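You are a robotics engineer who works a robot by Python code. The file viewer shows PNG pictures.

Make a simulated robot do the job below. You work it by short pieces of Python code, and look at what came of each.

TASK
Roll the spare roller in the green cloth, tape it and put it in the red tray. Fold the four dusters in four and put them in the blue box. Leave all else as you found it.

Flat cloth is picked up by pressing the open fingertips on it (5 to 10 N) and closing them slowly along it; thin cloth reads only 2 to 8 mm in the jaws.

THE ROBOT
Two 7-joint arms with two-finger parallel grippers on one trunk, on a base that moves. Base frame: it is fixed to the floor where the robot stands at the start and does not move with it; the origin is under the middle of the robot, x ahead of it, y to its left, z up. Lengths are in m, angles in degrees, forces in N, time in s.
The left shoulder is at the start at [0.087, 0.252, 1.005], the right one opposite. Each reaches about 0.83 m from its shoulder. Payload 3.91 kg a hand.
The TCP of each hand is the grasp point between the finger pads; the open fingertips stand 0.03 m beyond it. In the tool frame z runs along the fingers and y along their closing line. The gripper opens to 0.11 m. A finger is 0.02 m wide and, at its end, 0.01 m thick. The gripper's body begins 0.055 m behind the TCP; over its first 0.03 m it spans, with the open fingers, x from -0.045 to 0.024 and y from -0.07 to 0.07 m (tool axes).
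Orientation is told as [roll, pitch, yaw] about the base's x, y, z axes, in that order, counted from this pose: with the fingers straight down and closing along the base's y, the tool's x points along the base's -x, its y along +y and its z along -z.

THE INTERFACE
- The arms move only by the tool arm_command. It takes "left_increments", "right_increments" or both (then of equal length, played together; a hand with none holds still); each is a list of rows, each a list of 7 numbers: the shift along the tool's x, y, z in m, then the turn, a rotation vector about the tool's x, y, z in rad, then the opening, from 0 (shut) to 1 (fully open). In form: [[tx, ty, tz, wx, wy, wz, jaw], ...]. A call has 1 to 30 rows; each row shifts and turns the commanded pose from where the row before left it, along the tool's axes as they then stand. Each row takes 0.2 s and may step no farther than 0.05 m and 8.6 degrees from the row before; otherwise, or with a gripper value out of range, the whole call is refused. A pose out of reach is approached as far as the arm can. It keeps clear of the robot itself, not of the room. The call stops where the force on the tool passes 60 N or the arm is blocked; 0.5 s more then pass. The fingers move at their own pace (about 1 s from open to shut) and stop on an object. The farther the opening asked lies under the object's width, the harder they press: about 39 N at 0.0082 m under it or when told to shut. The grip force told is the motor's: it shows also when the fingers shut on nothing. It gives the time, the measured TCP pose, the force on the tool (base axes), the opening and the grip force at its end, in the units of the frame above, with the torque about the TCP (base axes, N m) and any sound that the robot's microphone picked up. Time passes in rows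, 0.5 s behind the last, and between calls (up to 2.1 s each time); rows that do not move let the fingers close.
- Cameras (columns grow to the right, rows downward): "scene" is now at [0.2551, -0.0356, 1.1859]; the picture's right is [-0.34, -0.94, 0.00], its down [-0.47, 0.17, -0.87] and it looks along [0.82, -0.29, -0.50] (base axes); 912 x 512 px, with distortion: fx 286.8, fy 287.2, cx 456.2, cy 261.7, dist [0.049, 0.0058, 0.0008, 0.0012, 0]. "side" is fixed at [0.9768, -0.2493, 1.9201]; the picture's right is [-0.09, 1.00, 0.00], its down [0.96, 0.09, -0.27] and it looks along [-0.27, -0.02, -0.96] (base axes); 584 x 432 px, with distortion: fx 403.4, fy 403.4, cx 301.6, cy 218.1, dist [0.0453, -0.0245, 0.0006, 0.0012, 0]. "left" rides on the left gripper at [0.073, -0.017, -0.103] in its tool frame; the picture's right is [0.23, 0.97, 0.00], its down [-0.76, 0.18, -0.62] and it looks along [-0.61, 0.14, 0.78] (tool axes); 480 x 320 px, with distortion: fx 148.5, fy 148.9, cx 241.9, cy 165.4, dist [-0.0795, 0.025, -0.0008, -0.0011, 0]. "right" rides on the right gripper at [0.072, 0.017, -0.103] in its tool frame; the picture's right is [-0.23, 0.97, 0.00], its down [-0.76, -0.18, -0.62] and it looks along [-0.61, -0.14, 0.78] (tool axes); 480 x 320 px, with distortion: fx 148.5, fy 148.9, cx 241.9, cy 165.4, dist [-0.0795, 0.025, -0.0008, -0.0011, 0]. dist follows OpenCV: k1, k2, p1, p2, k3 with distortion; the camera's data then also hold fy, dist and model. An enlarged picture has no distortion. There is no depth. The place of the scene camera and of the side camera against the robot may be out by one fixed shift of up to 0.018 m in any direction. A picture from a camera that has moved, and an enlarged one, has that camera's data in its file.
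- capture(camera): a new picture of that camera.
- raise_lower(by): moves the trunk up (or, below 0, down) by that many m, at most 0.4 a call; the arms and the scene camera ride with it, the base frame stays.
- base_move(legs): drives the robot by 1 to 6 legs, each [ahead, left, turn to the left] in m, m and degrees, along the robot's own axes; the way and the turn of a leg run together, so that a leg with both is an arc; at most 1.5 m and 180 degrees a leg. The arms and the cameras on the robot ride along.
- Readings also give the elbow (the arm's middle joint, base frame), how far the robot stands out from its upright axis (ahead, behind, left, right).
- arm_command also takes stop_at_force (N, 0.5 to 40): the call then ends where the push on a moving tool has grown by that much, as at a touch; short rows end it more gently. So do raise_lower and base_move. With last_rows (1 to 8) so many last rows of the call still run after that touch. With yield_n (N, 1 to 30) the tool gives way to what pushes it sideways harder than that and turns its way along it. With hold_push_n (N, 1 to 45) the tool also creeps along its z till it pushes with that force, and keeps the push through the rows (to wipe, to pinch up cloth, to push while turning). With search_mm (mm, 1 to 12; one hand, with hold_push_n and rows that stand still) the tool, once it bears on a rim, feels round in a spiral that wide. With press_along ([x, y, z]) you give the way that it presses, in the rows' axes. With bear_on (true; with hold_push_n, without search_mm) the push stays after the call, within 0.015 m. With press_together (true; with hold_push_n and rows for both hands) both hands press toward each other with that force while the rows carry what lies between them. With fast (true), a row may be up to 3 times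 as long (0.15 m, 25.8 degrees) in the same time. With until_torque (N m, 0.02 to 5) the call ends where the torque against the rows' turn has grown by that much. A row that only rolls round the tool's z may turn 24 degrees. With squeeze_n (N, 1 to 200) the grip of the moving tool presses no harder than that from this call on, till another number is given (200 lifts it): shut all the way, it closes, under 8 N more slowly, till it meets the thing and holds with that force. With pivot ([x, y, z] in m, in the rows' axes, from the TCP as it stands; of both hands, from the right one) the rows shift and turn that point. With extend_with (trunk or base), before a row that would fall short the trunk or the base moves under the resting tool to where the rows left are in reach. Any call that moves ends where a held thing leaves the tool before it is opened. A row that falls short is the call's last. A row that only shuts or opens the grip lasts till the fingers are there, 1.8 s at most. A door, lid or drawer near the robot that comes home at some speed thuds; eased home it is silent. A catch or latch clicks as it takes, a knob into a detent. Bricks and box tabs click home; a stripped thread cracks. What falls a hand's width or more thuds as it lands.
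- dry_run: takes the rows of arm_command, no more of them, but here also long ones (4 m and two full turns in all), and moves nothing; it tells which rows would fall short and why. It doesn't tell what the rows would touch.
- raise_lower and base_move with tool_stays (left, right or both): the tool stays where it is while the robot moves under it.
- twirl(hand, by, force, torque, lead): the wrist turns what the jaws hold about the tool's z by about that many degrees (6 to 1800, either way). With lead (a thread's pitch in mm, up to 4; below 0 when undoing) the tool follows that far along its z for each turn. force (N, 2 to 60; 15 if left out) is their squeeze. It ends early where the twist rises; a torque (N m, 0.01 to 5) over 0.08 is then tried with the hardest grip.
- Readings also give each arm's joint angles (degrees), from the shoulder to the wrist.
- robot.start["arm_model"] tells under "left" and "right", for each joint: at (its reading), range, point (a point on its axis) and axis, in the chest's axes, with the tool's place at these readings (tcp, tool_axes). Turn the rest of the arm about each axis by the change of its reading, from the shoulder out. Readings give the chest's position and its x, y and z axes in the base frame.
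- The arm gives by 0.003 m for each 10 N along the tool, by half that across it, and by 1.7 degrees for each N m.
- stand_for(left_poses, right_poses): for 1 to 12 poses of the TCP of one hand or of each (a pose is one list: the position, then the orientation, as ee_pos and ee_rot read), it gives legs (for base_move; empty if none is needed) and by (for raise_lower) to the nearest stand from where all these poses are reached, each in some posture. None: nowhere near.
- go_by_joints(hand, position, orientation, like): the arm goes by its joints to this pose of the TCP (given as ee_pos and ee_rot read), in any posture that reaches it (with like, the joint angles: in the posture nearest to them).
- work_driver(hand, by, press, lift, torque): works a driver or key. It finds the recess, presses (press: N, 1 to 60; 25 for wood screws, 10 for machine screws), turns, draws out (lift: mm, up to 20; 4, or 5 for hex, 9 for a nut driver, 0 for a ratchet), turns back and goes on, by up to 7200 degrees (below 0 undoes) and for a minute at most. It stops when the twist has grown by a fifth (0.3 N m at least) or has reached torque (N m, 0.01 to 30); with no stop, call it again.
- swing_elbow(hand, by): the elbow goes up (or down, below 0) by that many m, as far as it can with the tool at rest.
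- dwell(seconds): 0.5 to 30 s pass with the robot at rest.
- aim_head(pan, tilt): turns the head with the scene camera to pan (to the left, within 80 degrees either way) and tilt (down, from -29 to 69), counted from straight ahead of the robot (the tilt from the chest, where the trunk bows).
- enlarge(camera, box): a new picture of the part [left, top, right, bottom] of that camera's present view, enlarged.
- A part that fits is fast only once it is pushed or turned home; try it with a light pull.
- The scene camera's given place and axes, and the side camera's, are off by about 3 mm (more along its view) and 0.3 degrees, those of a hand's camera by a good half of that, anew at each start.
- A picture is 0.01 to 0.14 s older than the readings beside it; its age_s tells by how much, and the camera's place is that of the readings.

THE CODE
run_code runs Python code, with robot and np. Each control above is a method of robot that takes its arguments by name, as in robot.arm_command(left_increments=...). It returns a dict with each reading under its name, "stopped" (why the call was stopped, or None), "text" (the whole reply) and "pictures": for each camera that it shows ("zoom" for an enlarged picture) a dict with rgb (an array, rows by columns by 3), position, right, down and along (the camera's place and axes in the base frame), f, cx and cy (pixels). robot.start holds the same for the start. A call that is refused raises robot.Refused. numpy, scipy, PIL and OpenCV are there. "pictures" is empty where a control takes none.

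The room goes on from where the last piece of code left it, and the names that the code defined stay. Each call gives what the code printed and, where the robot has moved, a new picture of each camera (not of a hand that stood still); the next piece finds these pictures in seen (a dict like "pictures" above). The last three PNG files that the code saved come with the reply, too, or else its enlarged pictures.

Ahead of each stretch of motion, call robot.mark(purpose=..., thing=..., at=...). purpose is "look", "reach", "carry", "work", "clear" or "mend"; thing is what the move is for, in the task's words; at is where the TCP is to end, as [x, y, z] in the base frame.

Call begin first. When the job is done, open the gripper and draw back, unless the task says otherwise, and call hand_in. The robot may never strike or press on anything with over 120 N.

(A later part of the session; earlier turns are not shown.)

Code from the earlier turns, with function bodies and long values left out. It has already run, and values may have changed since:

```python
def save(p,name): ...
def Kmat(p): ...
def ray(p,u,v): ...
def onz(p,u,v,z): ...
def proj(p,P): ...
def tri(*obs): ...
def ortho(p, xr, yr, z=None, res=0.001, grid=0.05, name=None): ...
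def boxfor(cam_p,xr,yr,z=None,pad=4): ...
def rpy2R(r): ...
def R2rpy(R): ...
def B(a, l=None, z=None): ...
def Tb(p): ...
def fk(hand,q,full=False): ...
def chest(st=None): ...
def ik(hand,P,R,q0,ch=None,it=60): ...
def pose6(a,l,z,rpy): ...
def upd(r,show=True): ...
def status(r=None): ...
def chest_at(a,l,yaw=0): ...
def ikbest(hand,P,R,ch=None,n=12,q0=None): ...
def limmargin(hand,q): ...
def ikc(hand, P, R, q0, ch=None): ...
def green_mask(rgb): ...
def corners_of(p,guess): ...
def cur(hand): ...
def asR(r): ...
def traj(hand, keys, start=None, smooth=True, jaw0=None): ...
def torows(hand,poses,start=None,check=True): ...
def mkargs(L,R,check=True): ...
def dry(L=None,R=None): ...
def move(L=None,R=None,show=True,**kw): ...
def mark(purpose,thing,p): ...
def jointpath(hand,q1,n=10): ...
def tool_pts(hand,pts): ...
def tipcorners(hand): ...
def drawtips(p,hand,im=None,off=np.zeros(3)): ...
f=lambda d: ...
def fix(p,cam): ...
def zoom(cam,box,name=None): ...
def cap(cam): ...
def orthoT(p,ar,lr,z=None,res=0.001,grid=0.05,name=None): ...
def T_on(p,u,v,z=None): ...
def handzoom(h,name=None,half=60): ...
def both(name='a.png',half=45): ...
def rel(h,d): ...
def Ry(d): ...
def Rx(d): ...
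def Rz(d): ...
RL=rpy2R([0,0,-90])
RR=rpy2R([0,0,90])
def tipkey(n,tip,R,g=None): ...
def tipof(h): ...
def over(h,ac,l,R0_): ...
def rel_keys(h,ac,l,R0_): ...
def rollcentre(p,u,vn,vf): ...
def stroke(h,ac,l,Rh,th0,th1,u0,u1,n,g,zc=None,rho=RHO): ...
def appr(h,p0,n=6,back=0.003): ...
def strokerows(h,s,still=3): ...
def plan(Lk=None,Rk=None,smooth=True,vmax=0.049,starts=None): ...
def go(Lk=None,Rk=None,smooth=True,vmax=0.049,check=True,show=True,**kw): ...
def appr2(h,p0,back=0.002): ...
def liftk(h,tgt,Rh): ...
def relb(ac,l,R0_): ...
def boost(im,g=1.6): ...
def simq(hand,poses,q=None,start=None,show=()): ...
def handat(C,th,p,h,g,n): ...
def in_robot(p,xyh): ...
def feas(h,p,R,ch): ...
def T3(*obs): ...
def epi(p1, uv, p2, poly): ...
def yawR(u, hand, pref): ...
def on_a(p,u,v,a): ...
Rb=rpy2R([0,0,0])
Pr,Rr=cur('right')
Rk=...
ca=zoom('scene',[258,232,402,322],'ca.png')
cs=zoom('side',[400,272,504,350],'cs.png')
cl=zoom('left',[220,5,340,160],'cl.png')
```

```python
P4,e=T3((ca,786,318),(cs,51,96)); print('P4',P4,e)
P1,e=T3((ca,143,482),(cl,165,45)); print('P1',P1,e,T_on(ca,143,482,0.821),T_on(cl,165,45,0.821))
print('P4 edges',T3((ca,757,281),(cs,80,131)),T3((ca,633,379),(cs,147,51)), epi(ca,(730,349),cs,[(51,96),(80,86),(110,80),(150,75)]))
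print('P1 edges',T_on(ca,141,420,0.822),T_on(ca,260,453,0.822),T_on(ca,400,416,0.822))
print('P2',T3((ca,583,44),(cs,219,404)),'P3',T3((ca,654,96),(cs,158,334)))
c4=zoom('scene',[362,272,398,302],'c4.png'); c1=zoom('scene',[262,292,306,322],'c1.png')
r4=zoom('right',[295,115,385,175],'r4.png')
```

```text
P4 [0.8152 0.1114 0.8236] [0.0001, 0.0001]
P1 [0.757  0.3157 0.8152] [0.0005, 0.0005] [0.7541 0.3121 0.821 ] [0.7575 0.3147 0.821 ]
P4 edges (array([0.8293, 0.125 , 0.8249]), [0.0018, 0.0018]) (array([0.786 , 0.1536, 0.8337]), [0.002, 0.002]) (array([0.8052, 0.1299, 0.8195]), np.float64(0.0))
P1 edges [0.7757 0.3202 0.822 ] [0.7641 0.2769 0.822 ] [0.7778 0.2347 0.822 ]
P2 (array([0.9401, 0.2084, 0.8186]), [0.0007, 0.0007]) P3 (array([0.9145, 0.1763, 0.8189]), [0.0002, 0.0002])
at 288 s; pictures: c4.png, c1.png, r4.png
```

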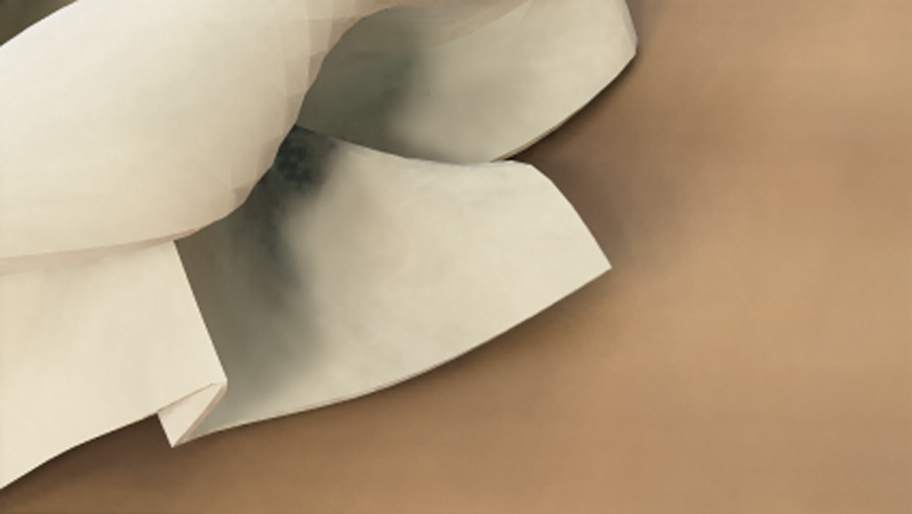

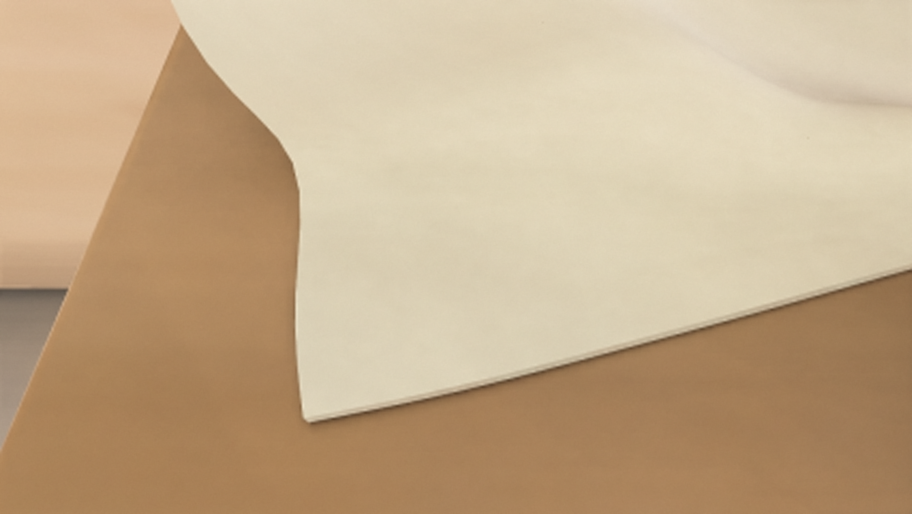

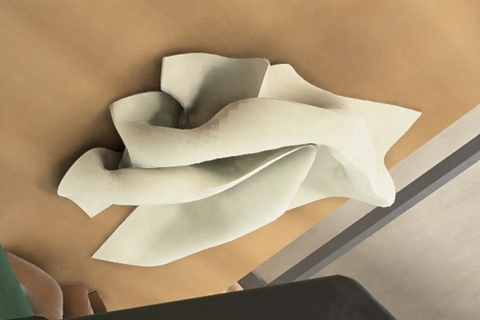

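```python
for uv in [(120,130),(135,100),(155,78)]:
    print(epi(cs,uv,ca,[(600,313),(640,305),(660,290),(675,260),(685,240),(710,228),(740,228)]),T_on(cs,*uv,0.85))
def azv(d): return np.array([np.cos(np.radians(d)),np.sin(np.radians(d)),0.])
from scipy.spatial.transform import Rotation as Rot
def pinchR(u_az,yaw,tilt=2.5):
    # u: direction from the corner into the cloth; the outer finger (-u side) is lowered by tilt
    u=azv(u_az); ax=np.cross(u,[0,0,1.])
    return Rot.from_rotvec(np.radians(tilt)*ax).as_matrix()@rpy2R([0,0,yaw])
RLp=pinchR(-30,-120); RRp=pinchR(80,170)
print(RLp[:,1],RLp[:,2],RRp[:,1],RRp[:,2])
tL=np.array([0.756,0.314,0.8240])+0.011*azv(-30); tR=np.array([0.815,0.1114,0.8240])+0.009*azv(80)
Lk=[tipkey(16,tL+[0,0,0.06],RLp,0.032)]; Rk=[tipkey(16,tR+[0,-0.005,0.075],RRp,0.03)]
Lp,Rp=plan(Lk+[tipkey(3,tL,RLp,0.032)],Rk+[tipkey(3,tR,RRp,0.03)])
simq('left',Lp,show=(len(Lp)-1,)); simq('right',Rp,show=(8,len(Rp)-1))
dry(Lp,Rp)
```

```text
(array([0.8291, 0.1378, 0.8543]), np.float64(0.0001)) [0.8285 0.139  0.85  ]
(array([0.8146, 0.142 , 0.8581]), np.float64(0.0)) [0.8133 0.1442 0.85  ]
(array([0.802 , 0.151 , 0.8546]), np.float64(0.0)) [0.8012 0.1522 0.85  ]
[ 0.8652 -0.4995  0.0436] [ 0.0378 -0.0218 -0.999 ] [-0.1735 -0.9839 -0.0436] [ 0.0076  0.043  -0.999 ]
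18 [ 121.   66. -121.  121.   78.  -65.  -64.] 0.0001 [0.5735 0.5291 1.1661]
8 [126.   5. -98.  86. 105. -79. -36.] 0.0001 [ 0.7481 -0.2671  1.2278]
18 [ 110.  -11. -107.   69.   92.  -71.  -89.] 0.0001 [ 0.7395 -0.1757  1.1306]
DRY: every row is in reach
at 288 s; pictures: scene, side
```

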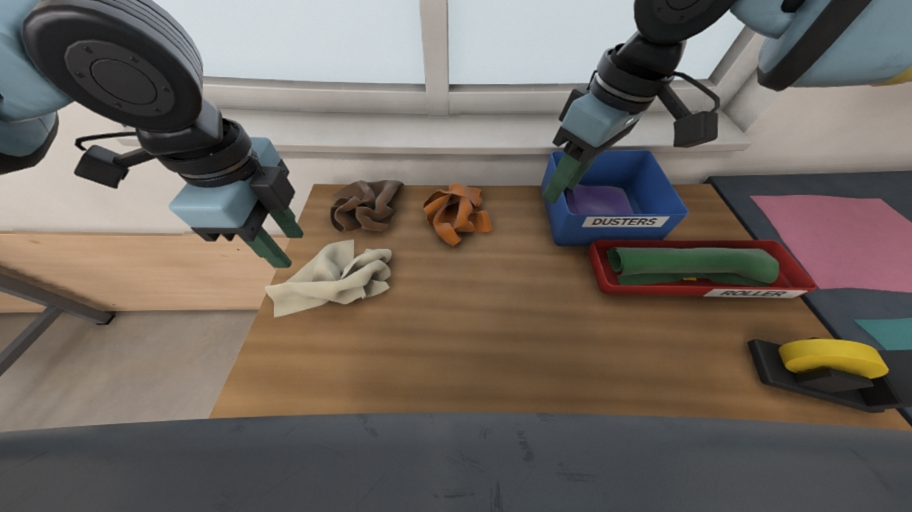

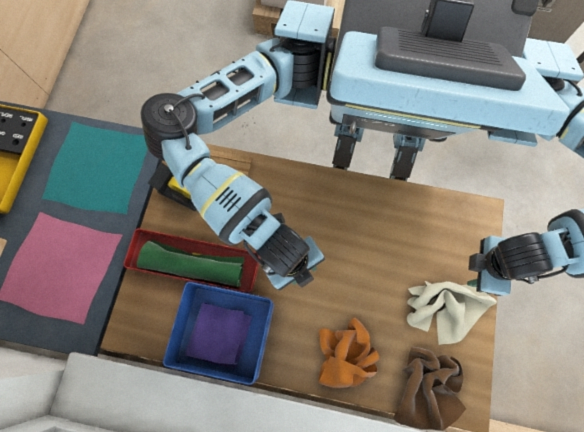

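```python
mark('reach','cream duster: two corners',tR+[0,0,0.03])
Lk=[tipkey(16,tL+[0,0,0.05],RLp,0.032)]; Rk=[tipkey(16,tR+[-0.002,-0.014,0.055],RRp,0.03)]
r=go(Lk,Rk)
cl=zoom('left',[180,70,300,170],'cl.png')
cr=zoom('right',[180,70,300,170],'cr.png')
ca=zoom('scene',[240,232,420,342],'ca.png')
```

```text
t=291.5 stopped=None
 L T[0.765  0.3096 0.9039] rpyT[   2.3    0.3 -120. ] F[ 0.  -0.3  0.1] gap 0.0342 grip 0 q[ 126   68 -116  123   83  -72  -65]
 R T[0.8144 0.1053 0.9094] rpyT[ -2.8   0.  170.2] F[-0.1 -0.7 -0.2] gap 0.0314 grip 0 q[ 115   -7 -102   76   94  -75  -87]
  >> left joints allow a turn about the tool's z of: [100.0, -230.0] | right joints allow a turn about the tool's z of: [260.0, -80.0] | stops so far: 1, the hardest at 63 N
at 291 s; pictures: scene, right, left, side, cl.png, cr.png, ca.png
```

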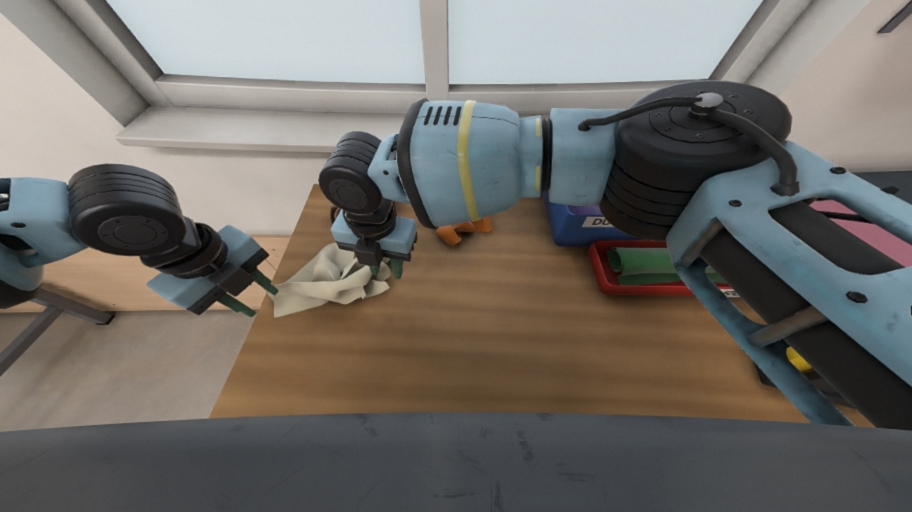

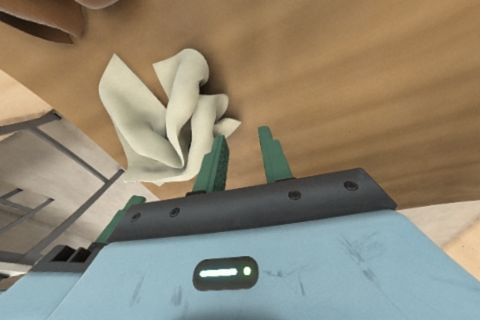

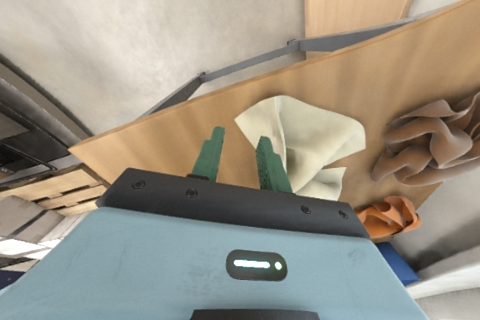

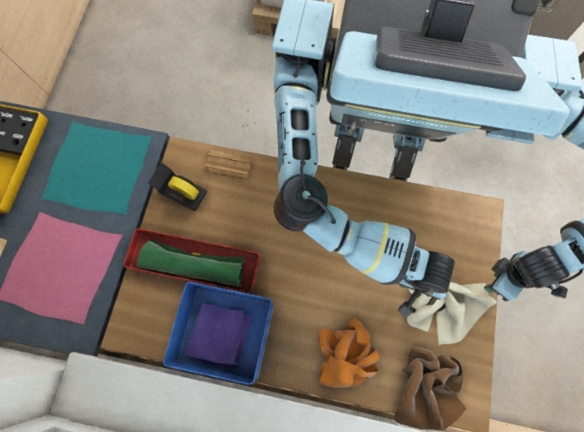

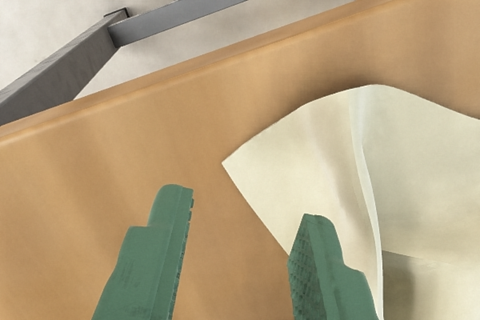

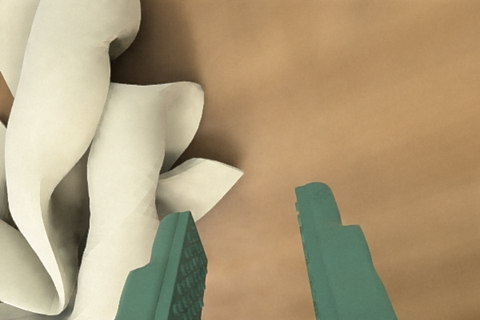

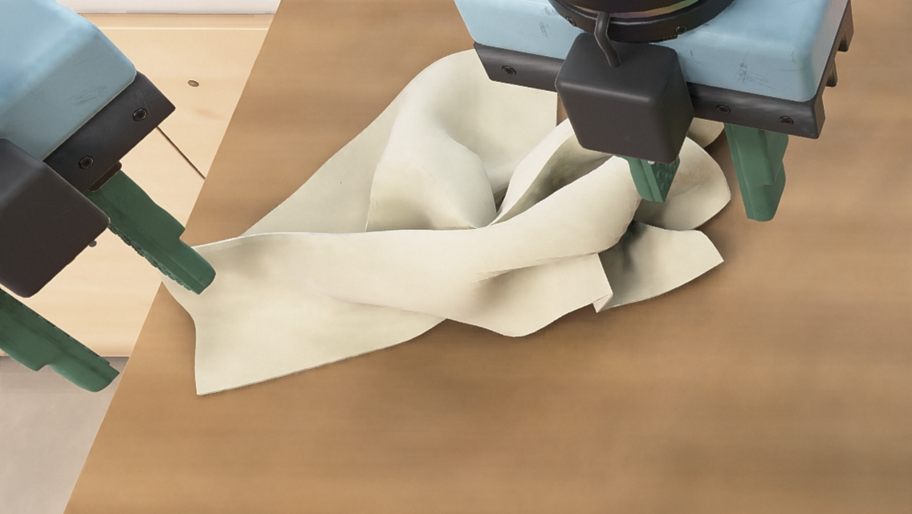

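```python
print('P1',T_on(cl,221,163,0.821),T_on(cl,221,163,0.824),T3((cl,221,163),(ca,198,395)))
print('P4',T_on(cr,243,172,0.826),T_on(cr,243,172,0.829),T3((cr,243,172),(ca,723,261)))
print('lobe',T_on(cr,160,170,0.856),T_on(cr,165,130,0.85))
```

```text
P1 [0.7586 0.3133 0.821 ] [0.759  0.3144 0.824 ] (array([0.7569, 0.313 , 0.818 ]), [0.0016, 0.0016])
P4 [0.8136 0.1109 0.826 ] [0.8147 0.1102 0.829 ] (array([0.8136, 0.1108, 0.8261]), [0.0, 0.0])
lobe [0.8364 0.1317 0.856 ] [0.8467 0.1251 0.85  ]
at 291 s; pictures: none, as the robot has not moved
```

```python
uL=azv(-30); uR=azv(80)
tL=np.array([0.7583,0.313,0.8232])+0.011*uL; tR=np.array([0.8136,0.111,0.8232])+0.0085*uR
Lk=[tipkey(2,tL+[0,0,0.015],RLp,0.032),tipkey(2,tL,RLp,0.032)]
Rk=[tipkey(2,tR-0.011*uR+[0,0,0.016],RRp,0.03),tipkey(2,tR,RRp,0.03)]
r=go(Lk,Rk)
def pinchrows(h,u,g,frac=0.9):
    Pc=cur(h)[0]
    gs=list(np.linspace(g,0.0135,5)[1:])+[0.0,0.0,0.0]
    keys=[]
    for i,x in enumerate(gs):
        s=(g-x)/2*frac
        if i==4: s=(g-0.006)/2*frac
        keys.append((1,Pc+s*u,None,x))
    return traj(h,keys,smooth=False)
cl=zoom('left',[180,70,300,170],'cl.png')
cr=zoom('right',[180,70,300,170],'cr.png')
```

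```text
t=292.7 stopped=None
 L T[0.7667 0.308  0.8537] rpyT[   2.6   -0.1 -120. ] F[-0.1 -0.2 -0.2] gap 0.0342 grip 0 q[ 121   66 -120  120   78  -65  -64]
 R T[0.8141 0.118  0.8542] rpyT[ -2.3   0.  170. ] F[-0.5 -0.6 -0.1] gap 0.0314 grip 0 q[ 110  -11 -106   70   91  -72  -88]
  >> left joints allow a turn about the tool's z of: [110.0, -230.0] | right joints allow a turn about the tool's z of: [260.0, -80.0] | stops so far: 1, the hardest at 63 N
at 293 s; pictures: scene, right, left, side, cl.png, cr.png
```

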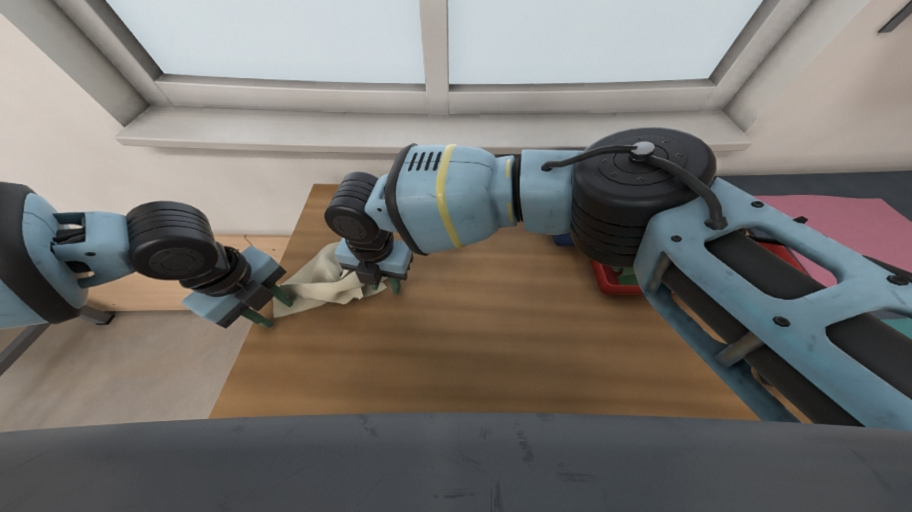

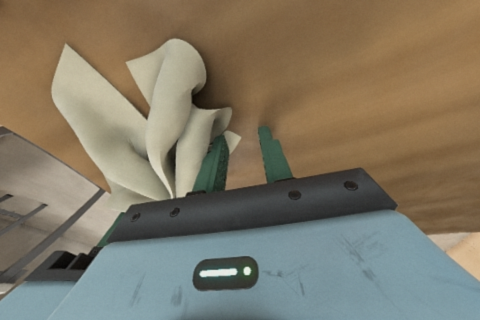

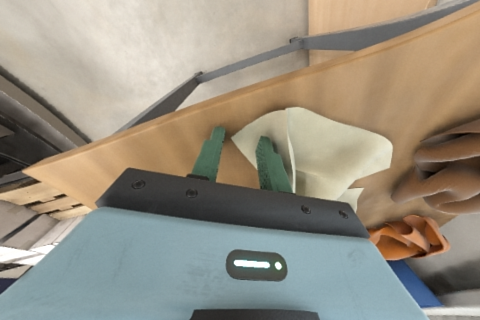

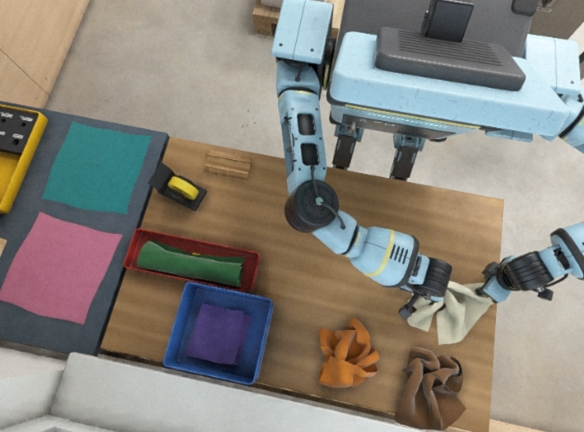

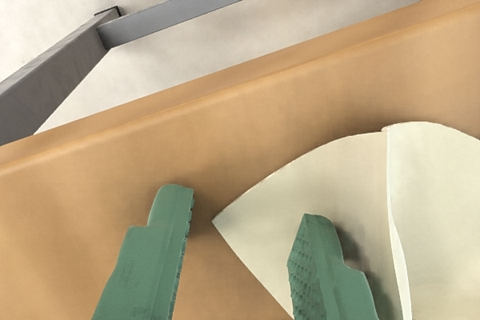

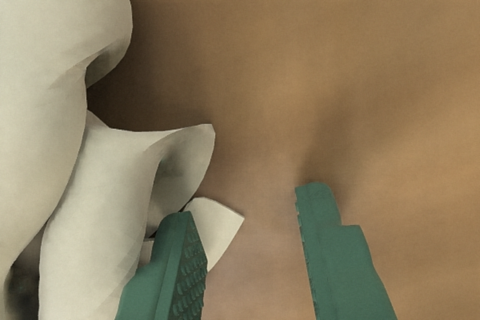

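```python
for h,p,uv in [('right',cr,(244,218)),('left',cl,(212,221))]:
    Pq,Rq=cur(h)
    for z in [0.822,0.826,0.83]:
        X=T_on(p,*uv,z); print(h,z,X,Rq.T@(X-Pq))
ca=zoom('scene',[352,262,422,308],'ca.png')
```

```text
right 0.822 [0.8177 0.1181 0.822 ] [0.0036 0.0006 0.0322]
right 0.826 [0.8196 0.1171 0.826 ] [0.0057 0.0011 0.0282]
right 0.83 [0.8216 0.1161 0.83  ] [0.0077 0.0016 0.0242]
left 0.822 [0.7579 0.3127 0.822 ] [-0.0003 -0.0114  0.0312]
left 0.826 [0.7587 0.3147 0.826 ] [ 0.0019 -0.0115  0.0272]
left 0.83 [0.7595 0.3168 0.83  ] [ 0.004  -0.0117  0.0232]
at 293 s; pictures: ca.png
```

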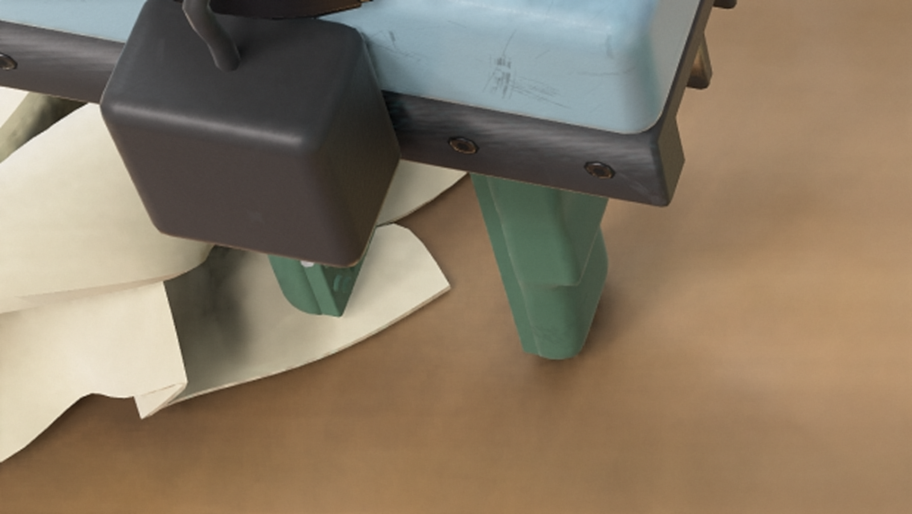

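```python
Lp=pinchrows('left',uL,0.032); Rp=pinchrows('right',uR,0.030)
r=move(Lp,Rp,hold_push_n=6)
cl=zoom('left',[190,85,290,165],'cl.png')
cr=zoom('right',[190,85,290,165],'cr.png')
ca=zoom('scene',[240,232,420,342],'ca.png')
```

```text
t=294.4 stopped=None
 L T[0.779  0.3005 0.8533] rpyT[   2.9    0.1 -120. ] F[-1.4  0.6  4.8] gap 0.0019 grip 39 q[ 120   63 -120  118   79  -65  -64]
 R T[0.8167 0.1313 0.8527] rpyT[ -2.4   0.  169.9] F[-0.3 -2.   5.5] gap 0.0000 grip 30 q[ 109  -13 -106   66   91  -72  -90]
  >> left joints allow a turn about the tool's z of: [110.0, -230.0] | right joints allow a turn about the tool's z of: [260.0, -80.0] | stops so far: 1, the hardest at 63 N
at 294 s; pictures: scene, right, left, side, cl.png, cr.png, ca.png
```

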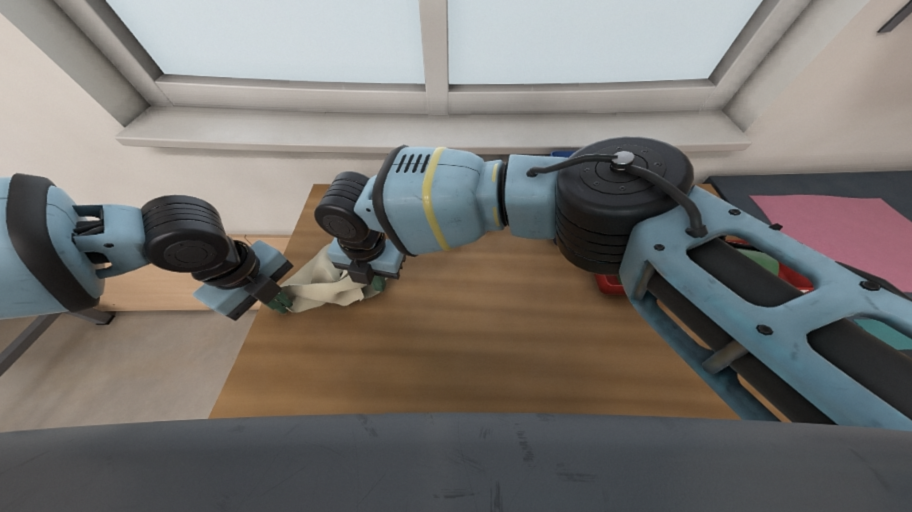

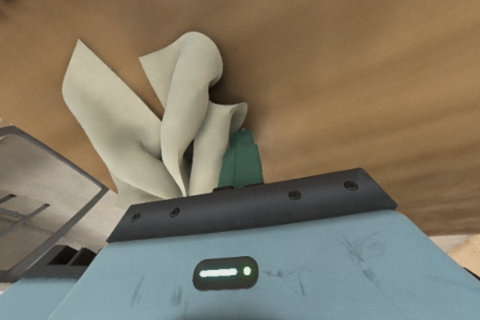

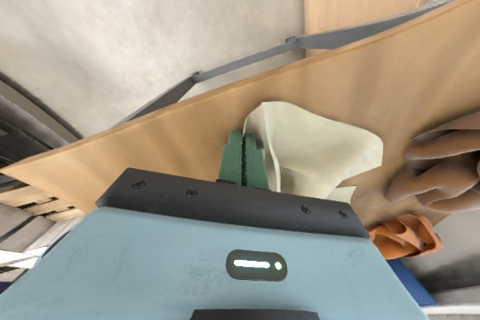

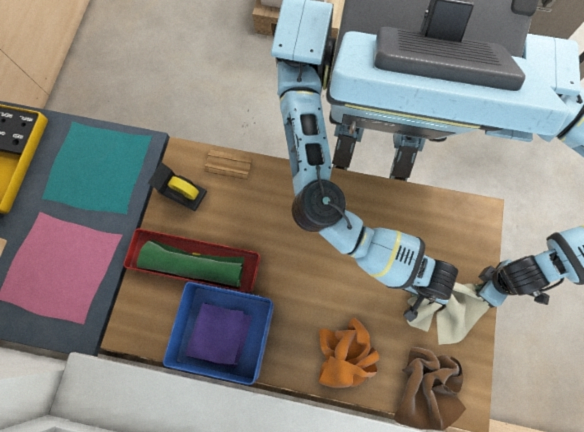

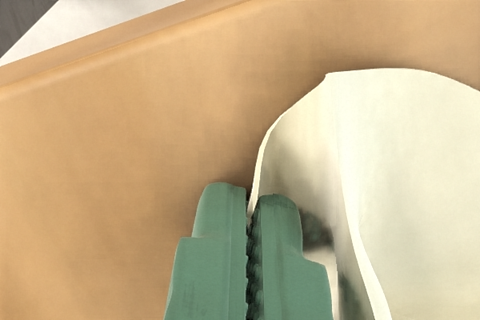

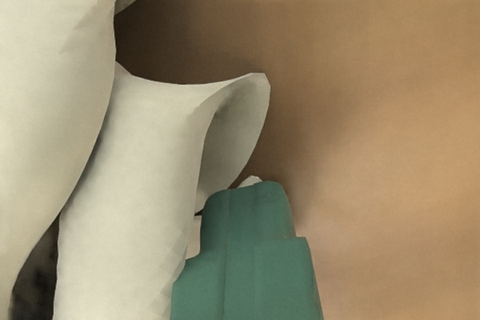

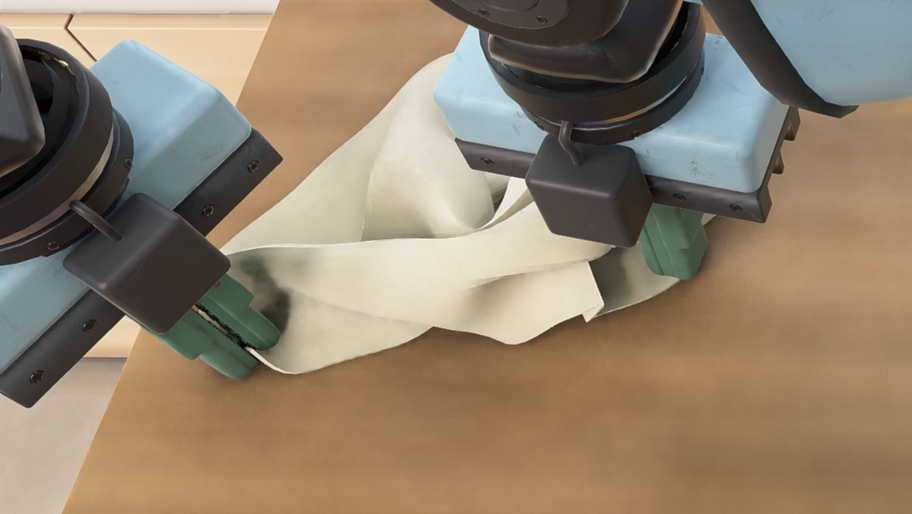

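```python
Pr,Rr=cur('right')
mark('mend','cream duster: right corner again',Pr-0.018*uR)
Rk=[(3,Pr-0.018*uR+[0,0,0.0],None,0.0),(1,Pr-0.018*uR+[0,0,0.012],None,0.0),(2,Pr-0.019*uR+[0,0,0.012],None,0.034)]
r=move(None,traj('right',Rk,smooth=False))
cr=zoom('right',[180,70,300,170],'cr.png')
ca=zoom('scene',[352,262,422,308],'ca.png')
```

```text
t=296.1 stopped=None
 L T[0.7793 0.3003 0.8533] rpyT[   3.     0.1 -120. ] F[-1.2  0.3  4.3] gap 0.0019 grip 39 q[ 120   63 -120  118   79  -65  -64]
 R T[0.8131 0.1132 0.8631] rpyT[ -2.7   0.2 170. ] F[-0.3 -0.3 -0.5] gap 0.0339 grip 0 q[ 110   -9 -105   72   90  -72  -87]
  >> right joints allow a turn about the tool's z of: [260.0, -80.0] | stops so far: 1, the hardest at 63 N
at 296 s; pictures: scene, right, side, cr.png, ca.png
```

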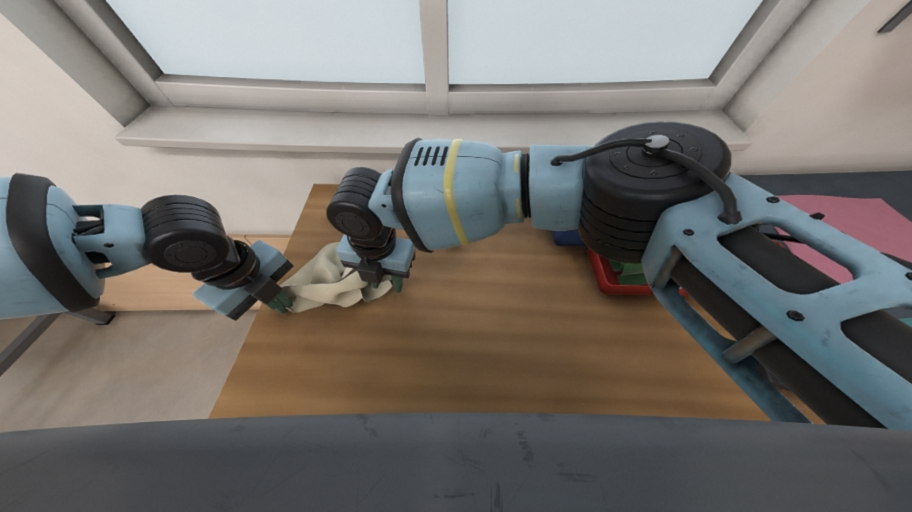

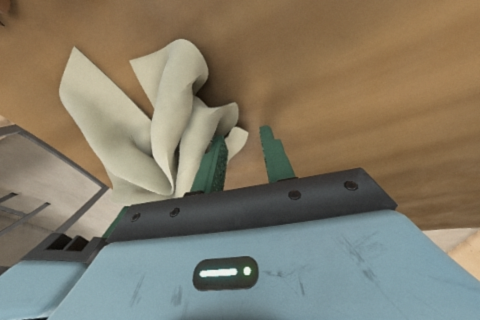

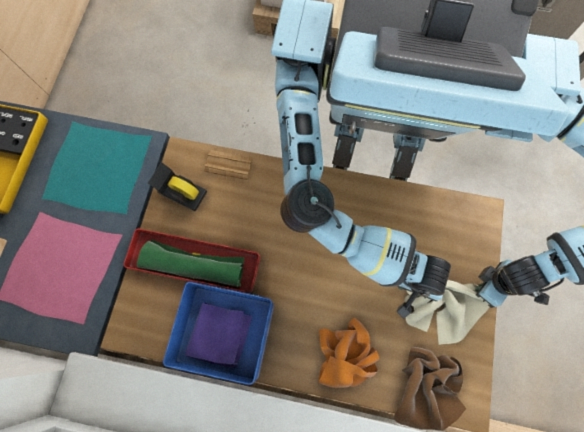

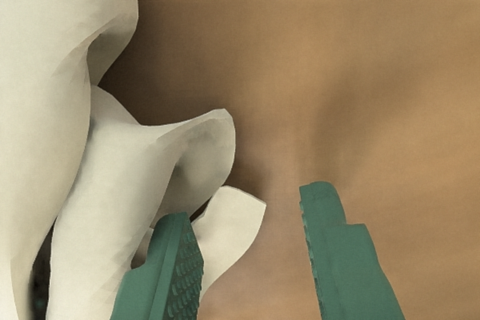

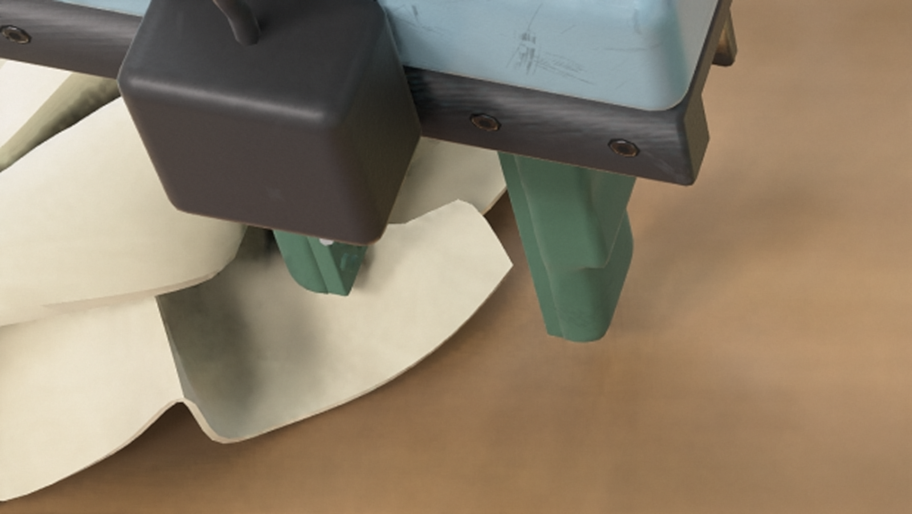

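```python
X,e=T3((cr,266,204),(ca,513,265)); Pq,Rq=cur('right'); print(X,e,Rq.T@(X-Pq))
```

```text
[0.8171 0.1055 0.8277] [0.0001, 0.0001] [0.0052 0.0086 0.0351]
at 296 s; pictures: none, as the robot has not moved
```

```python
mark('reach','cream duster: right corner',[0.817,0.113,0.853])
r=go(None,[(2,np.array([Pq[0]+0.004,Pq[1]-0.0005,0.8528]),RRp,0.034)])
r=move(None,pinchrows('right',uR,0.034),hold_push_n=6)
cr=zoom('right',[190,85,290,165],'cr.png')
```

```text
t=297.0 stopped=None
 L T[0.7793 0.3003 0.8533] rpyT[   3.     0.1 -120. ] F[-1.1  0.5  4.5] gap 0.0019 grip 39 q[ 120   63 -120  118   79  -65  -64]
 R T[0.8169 0.1121 0.8531] rpyT[ -2.2  -0.2 170. ] F[-0.9 -0.2  1.9] gap 0.0339 grip 0 q[ 109  -10 -106   70   90  -72  -89]
  >> right joints allow a turn about the tool's z of: [260.0, -80.0] | stops so far: 1, the hardest at 63 N
t=298.5 stopped=None
 L T[0.7793 0.3003 0.8533] rpyT[   3.     0.1 -120. ] F[-0.6  0.5  4.2] gap 0.0019 grip 39 q[ 120   63 -120  118   79  -65  -64]
 R T[0.8203 0.126  0.8533] rpyT[ -2.4   0.  169.8] F[-0.9 -2.   6.1] gap 0.0000 grip 30 q[ 108  -12 -105   66   90  -73  -90]
  >> right joints allow a turn about the tool's z of: [260.0, -80.0] | stops so far: 1, the hardest at 63 N
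at 299 s; pictures: scene, right, side, cr.png
```

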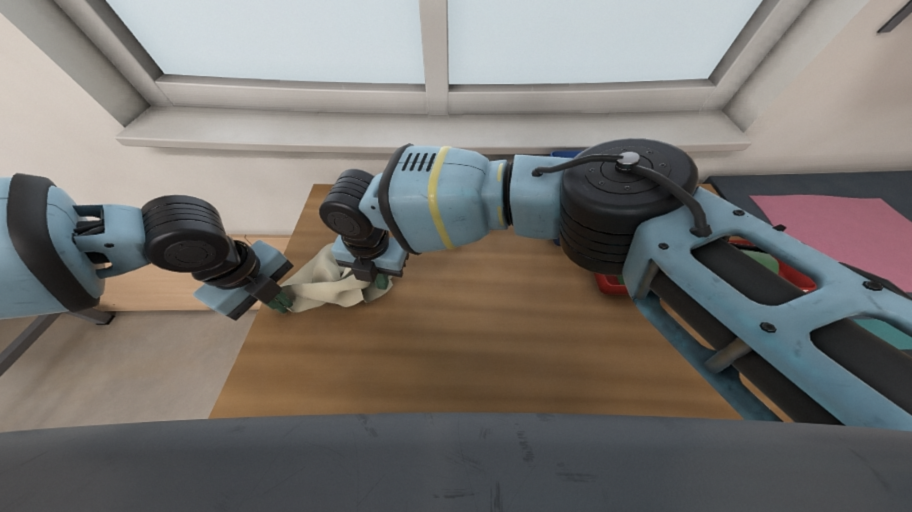

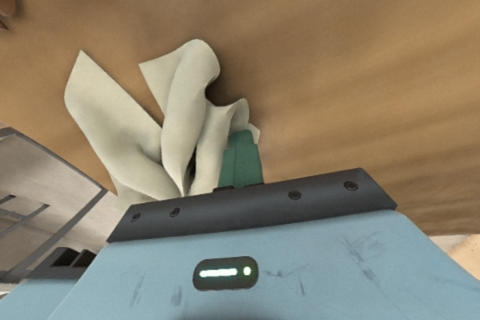

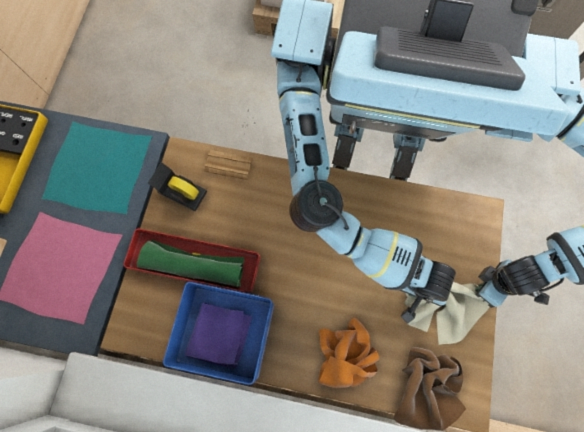

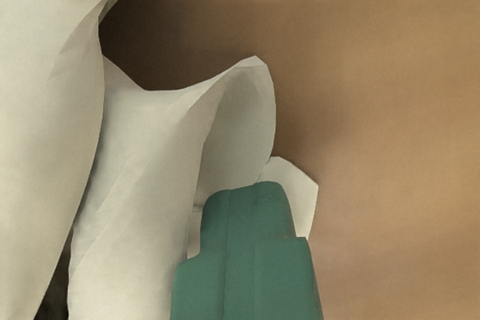

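```python
Pr,Rr=cur('right')
dv=azv(100)
RRp2=pinchR(80,170,6.0)
mark('mend','cream duster: right corner again',Pr-0.028*dv)
Rk=[(3,Pr-0.028*dv,None,0.0),(1,Pr-0.028*dv+[0,0,0.014],None,0.0),(2,Pr-0.030*dv+[0,0,0.014],RRp2,0.034)]
r=move(None,traj('right',Rk,smooth=False))
cr=zoom('right',[180,70,300,170],'cr.png')
ca=zoom('scene',[362,262,432,308],'ca.png')
```

```text
t=300.0 stopped=None
 L T[0.7793 0.3003 0.8533] rpyT[   3.     0.1 -120. ] F[-1.   0.4  4. ] gap 0.0019 grip 39 q[ 120   63 -120  118   79  -65  -64]
 R T[0.825  0.0977 0.8657] rpyT[ -5.8   0.  170. ] F[-0.4 -0.3 -0.5] gap 0.0339 grip 0 q[ 110   -5 -104   76   89  -70  -88]
  >> right joints allow a turn about the tool's z of: [260.0, -80.0] | stops so far: 1, the hardest at 63 N
at 300 s; pictures: scene, right, side, cr.png, ca.png
```

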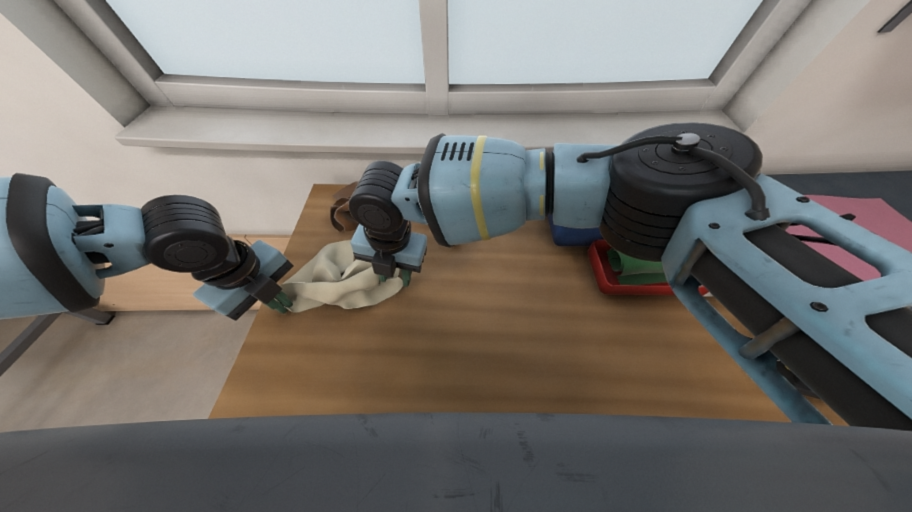

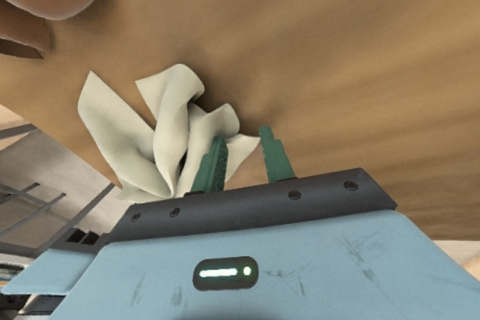

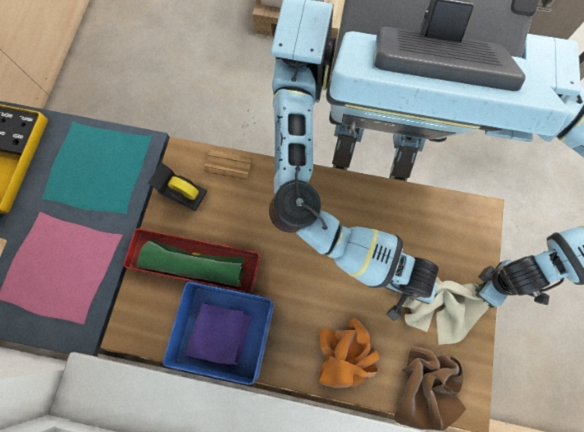

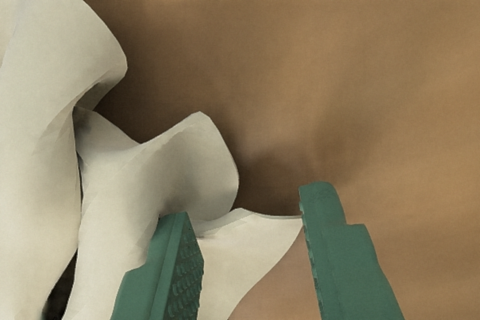

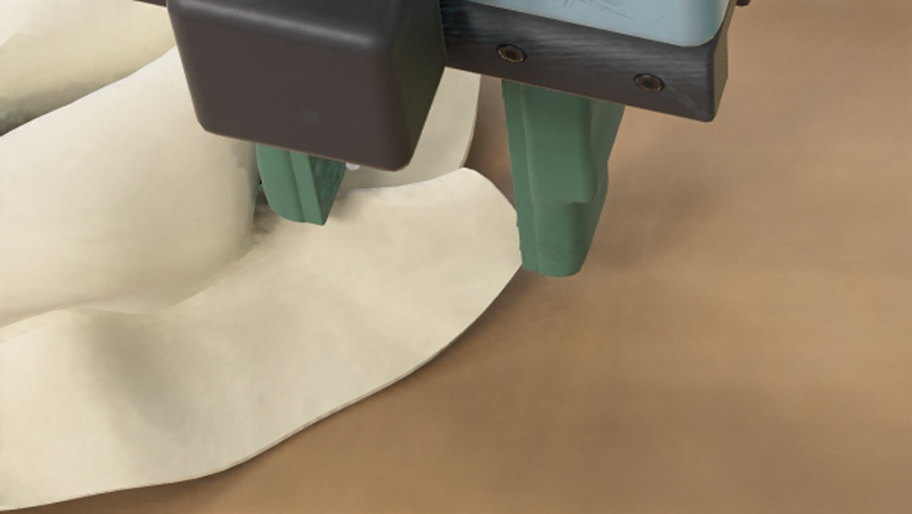

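```python
Pq,Rq=cur('right')
X,e=T3((cr,240,208),(ca,466,168)); print('kink',X,e,Rq.T@(X-Pq))
poly=[(304,222),(292,245),(275,267),(250,290),(228,320)]
for uv in [(520,268),(490,300),(450,343),(400,380)]:
    X,e=epi(ca,uv,cr,poly); print(X,e,Rq.T@(X-Pq))
for z in [0.826,0.83,0.834]:
    X=T_on(cr,304,217,z); print('tip',X,Rq.T@(X-Pq),proj(ca,B(X)))
```

```text
kink [0.8331 0.0972 0.835 ] [0.0021, 0.0021] [0.0081 0.0022 0.0306]
[0.8161 0.0846 0.8286] 0.0 [-0.0064  0.0181  0.0354]
[0.8105 0.0894 0.8272] 0.0001 [-0.0128  0.0145  0.0372]
[0.8038 0.0961 0.8237] 0.0 [-0.0206  0.0095  0.0413]
[0.7975 0.1044 0.8219] 0.0001 [-0.0282  0.0026  0.0438]
tip [0.8182 0.0829 0.826 ] [-0.0041  0.0197  0.0379] [[532.9348 265.029 ]]
tip [0.8203 0.0822 0.83  ] [-0.0019  0.0196  0.0339] [[534.892  243.2144]]
tip [0.8224 0.0815 0.834 ] [0.0003 0.0195 0.0299] [[536.8637 221.2377]]
at 300 s; pictures: none, as the robot has not moved
```

```python
uR=azv(90); RRp3=pinchR(90,178,5.0)
tR=np.array([0.818,0.092,0.8230])
mark('reach','cream duster: right corner',tR+[0,0,0.03])
r=go(None,[tipkey(1,tR+[0.001,-0.001,0.014],RRp3,0.034),tipkey(2,tR,RRp3,0.034)])
Rp=traj('right',[(2,None,None,0.034)])+pinchrows('right',uR,0.034,0.8)
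r=move(None,Rp,hold_push_n=6)
cr=zoom('right',[190,85,290,165],'cr.png')
```

```text
t=301.0 stopped=None
 L T[0.7795 0.3002 0.8533] rpyT[   3.     0.1 -120. ] F[-0.5  0.4  2.9] gap 0.0019 grip 38 q[ 120   63 -120  118   79  -65  -64]
 R T[0.8175 0.0891 0.8531] rpyT[ -4.9  -0.2 178. ] F[-2.  -2.   3.2] gap 0.0339 grip 0 q[ 109   -4 -105   77   89  -70  -96]
  >> right joints allow a turn about the tool's z of: [270.0, -70.0] | stops so far: 1, the hardest at 63 N
t=303.2 stopped=None
 L T[0.7794 0.3002 0.8533] rpyT[   3.     0.1 -120. ] F[-0.6  0.5  4.9] gap 0.0019 grip 39 q[ 120   63 -120  118   79  -65  -64]
 R T[0.8183 0.1027 0.8524] rpyT[ -5.3  -0.5 177.9] F[-0.3 -1.7  3.8] gap 0.0016 grip 39 q[ 108   -6 -104   74   89  -70  -97]
  >> right joints allow a turn about the tool's z of: [270.0, -70.0] | stops so far: 1, the hardest at 63 N
at 303 s; pictures: scene, right, side, cr.png
```

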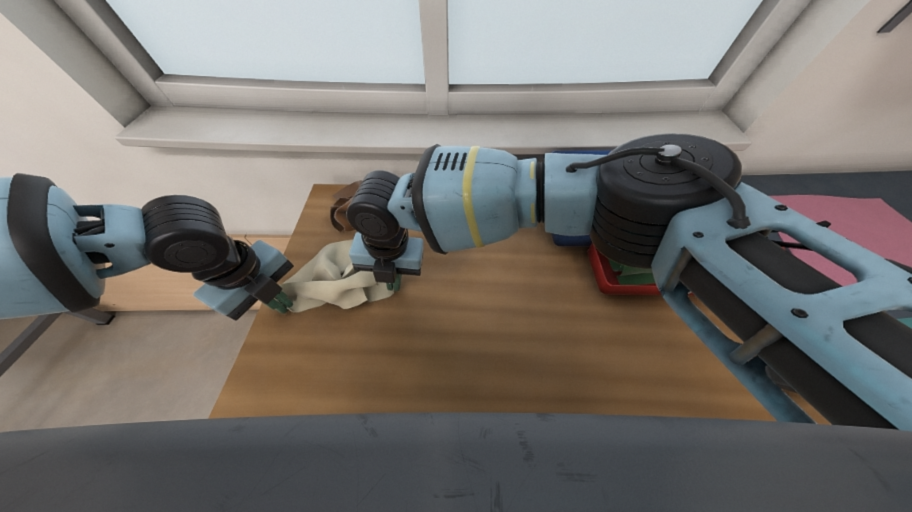

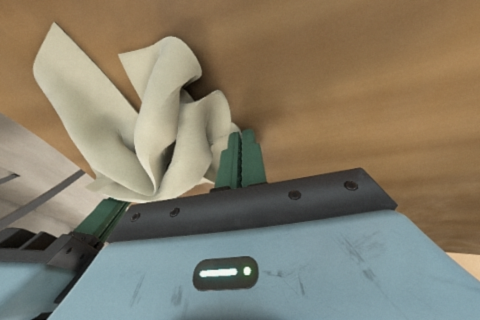

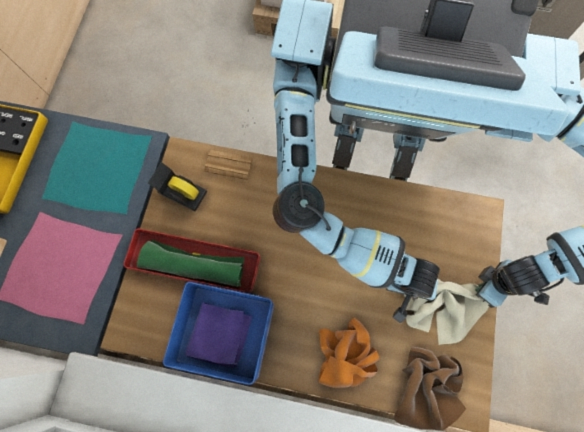

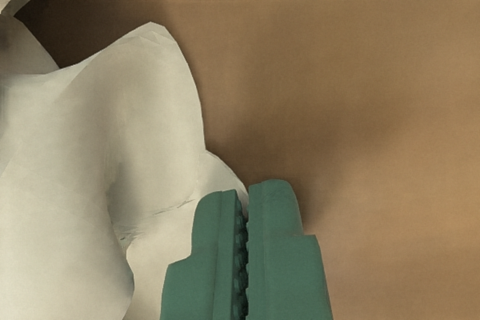

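```python
RLi=Rx(-30)@RL; RRi=Rx(30)@RR
Lk=[tipkey(5,np.array([0.785,0.27,0.96]),Rx(-12)@rpy2R([0,0,-105])),tipkey(5,np.array([0.81,0.18,1.09]),Rx(-25)@RL),tipkey(4,np.array([0.86,0.07,1.115]),RLi)]
Rk=[tipkey(5,np.array([0.80,0.06,0.96]),Rx(12)@rpy2R([0,0,138])),tipkey(5,np.array([0.81,-0.04,1.09]),Rx(25)@rpy2R([0,0,100])),tipkey(4,np.array([0.86,-0.155,1.115]),RRi)]
mark('work','cream duster: spread it by two corners',[0.86,0.085,1.14])
r=go(Lk,Rk)
za=zoom('scene',[330,90,650,330],'za.png')
```

```text
t=307.2 stopped=None
 L T[0.8607 0.0847 1.138 ] rpyT[ -0.3 -29.9 -90. ] F[-0.8  0.1 -0.1] gap 0.0019 grip 40 q[138  39 -98  97 126 -70 -35]
 R T[ 0.8608 -0.1687  1.1393] rpyT[  0.1 -30.   90.3] F[-0.1 -0.9 -0.8] gap 0.0016 grip 38 q[125  46 -81  98 118 -81 -34]
  >> left joints allow a turn about the tool's z of: [140.0, -230.0] | right joints allow a turn about the tool's z of: [240.0, -140.0] | stops so far: 1, the hardest at 63 N
at 308 s; pictures: scene, right, left, side, za.png
```

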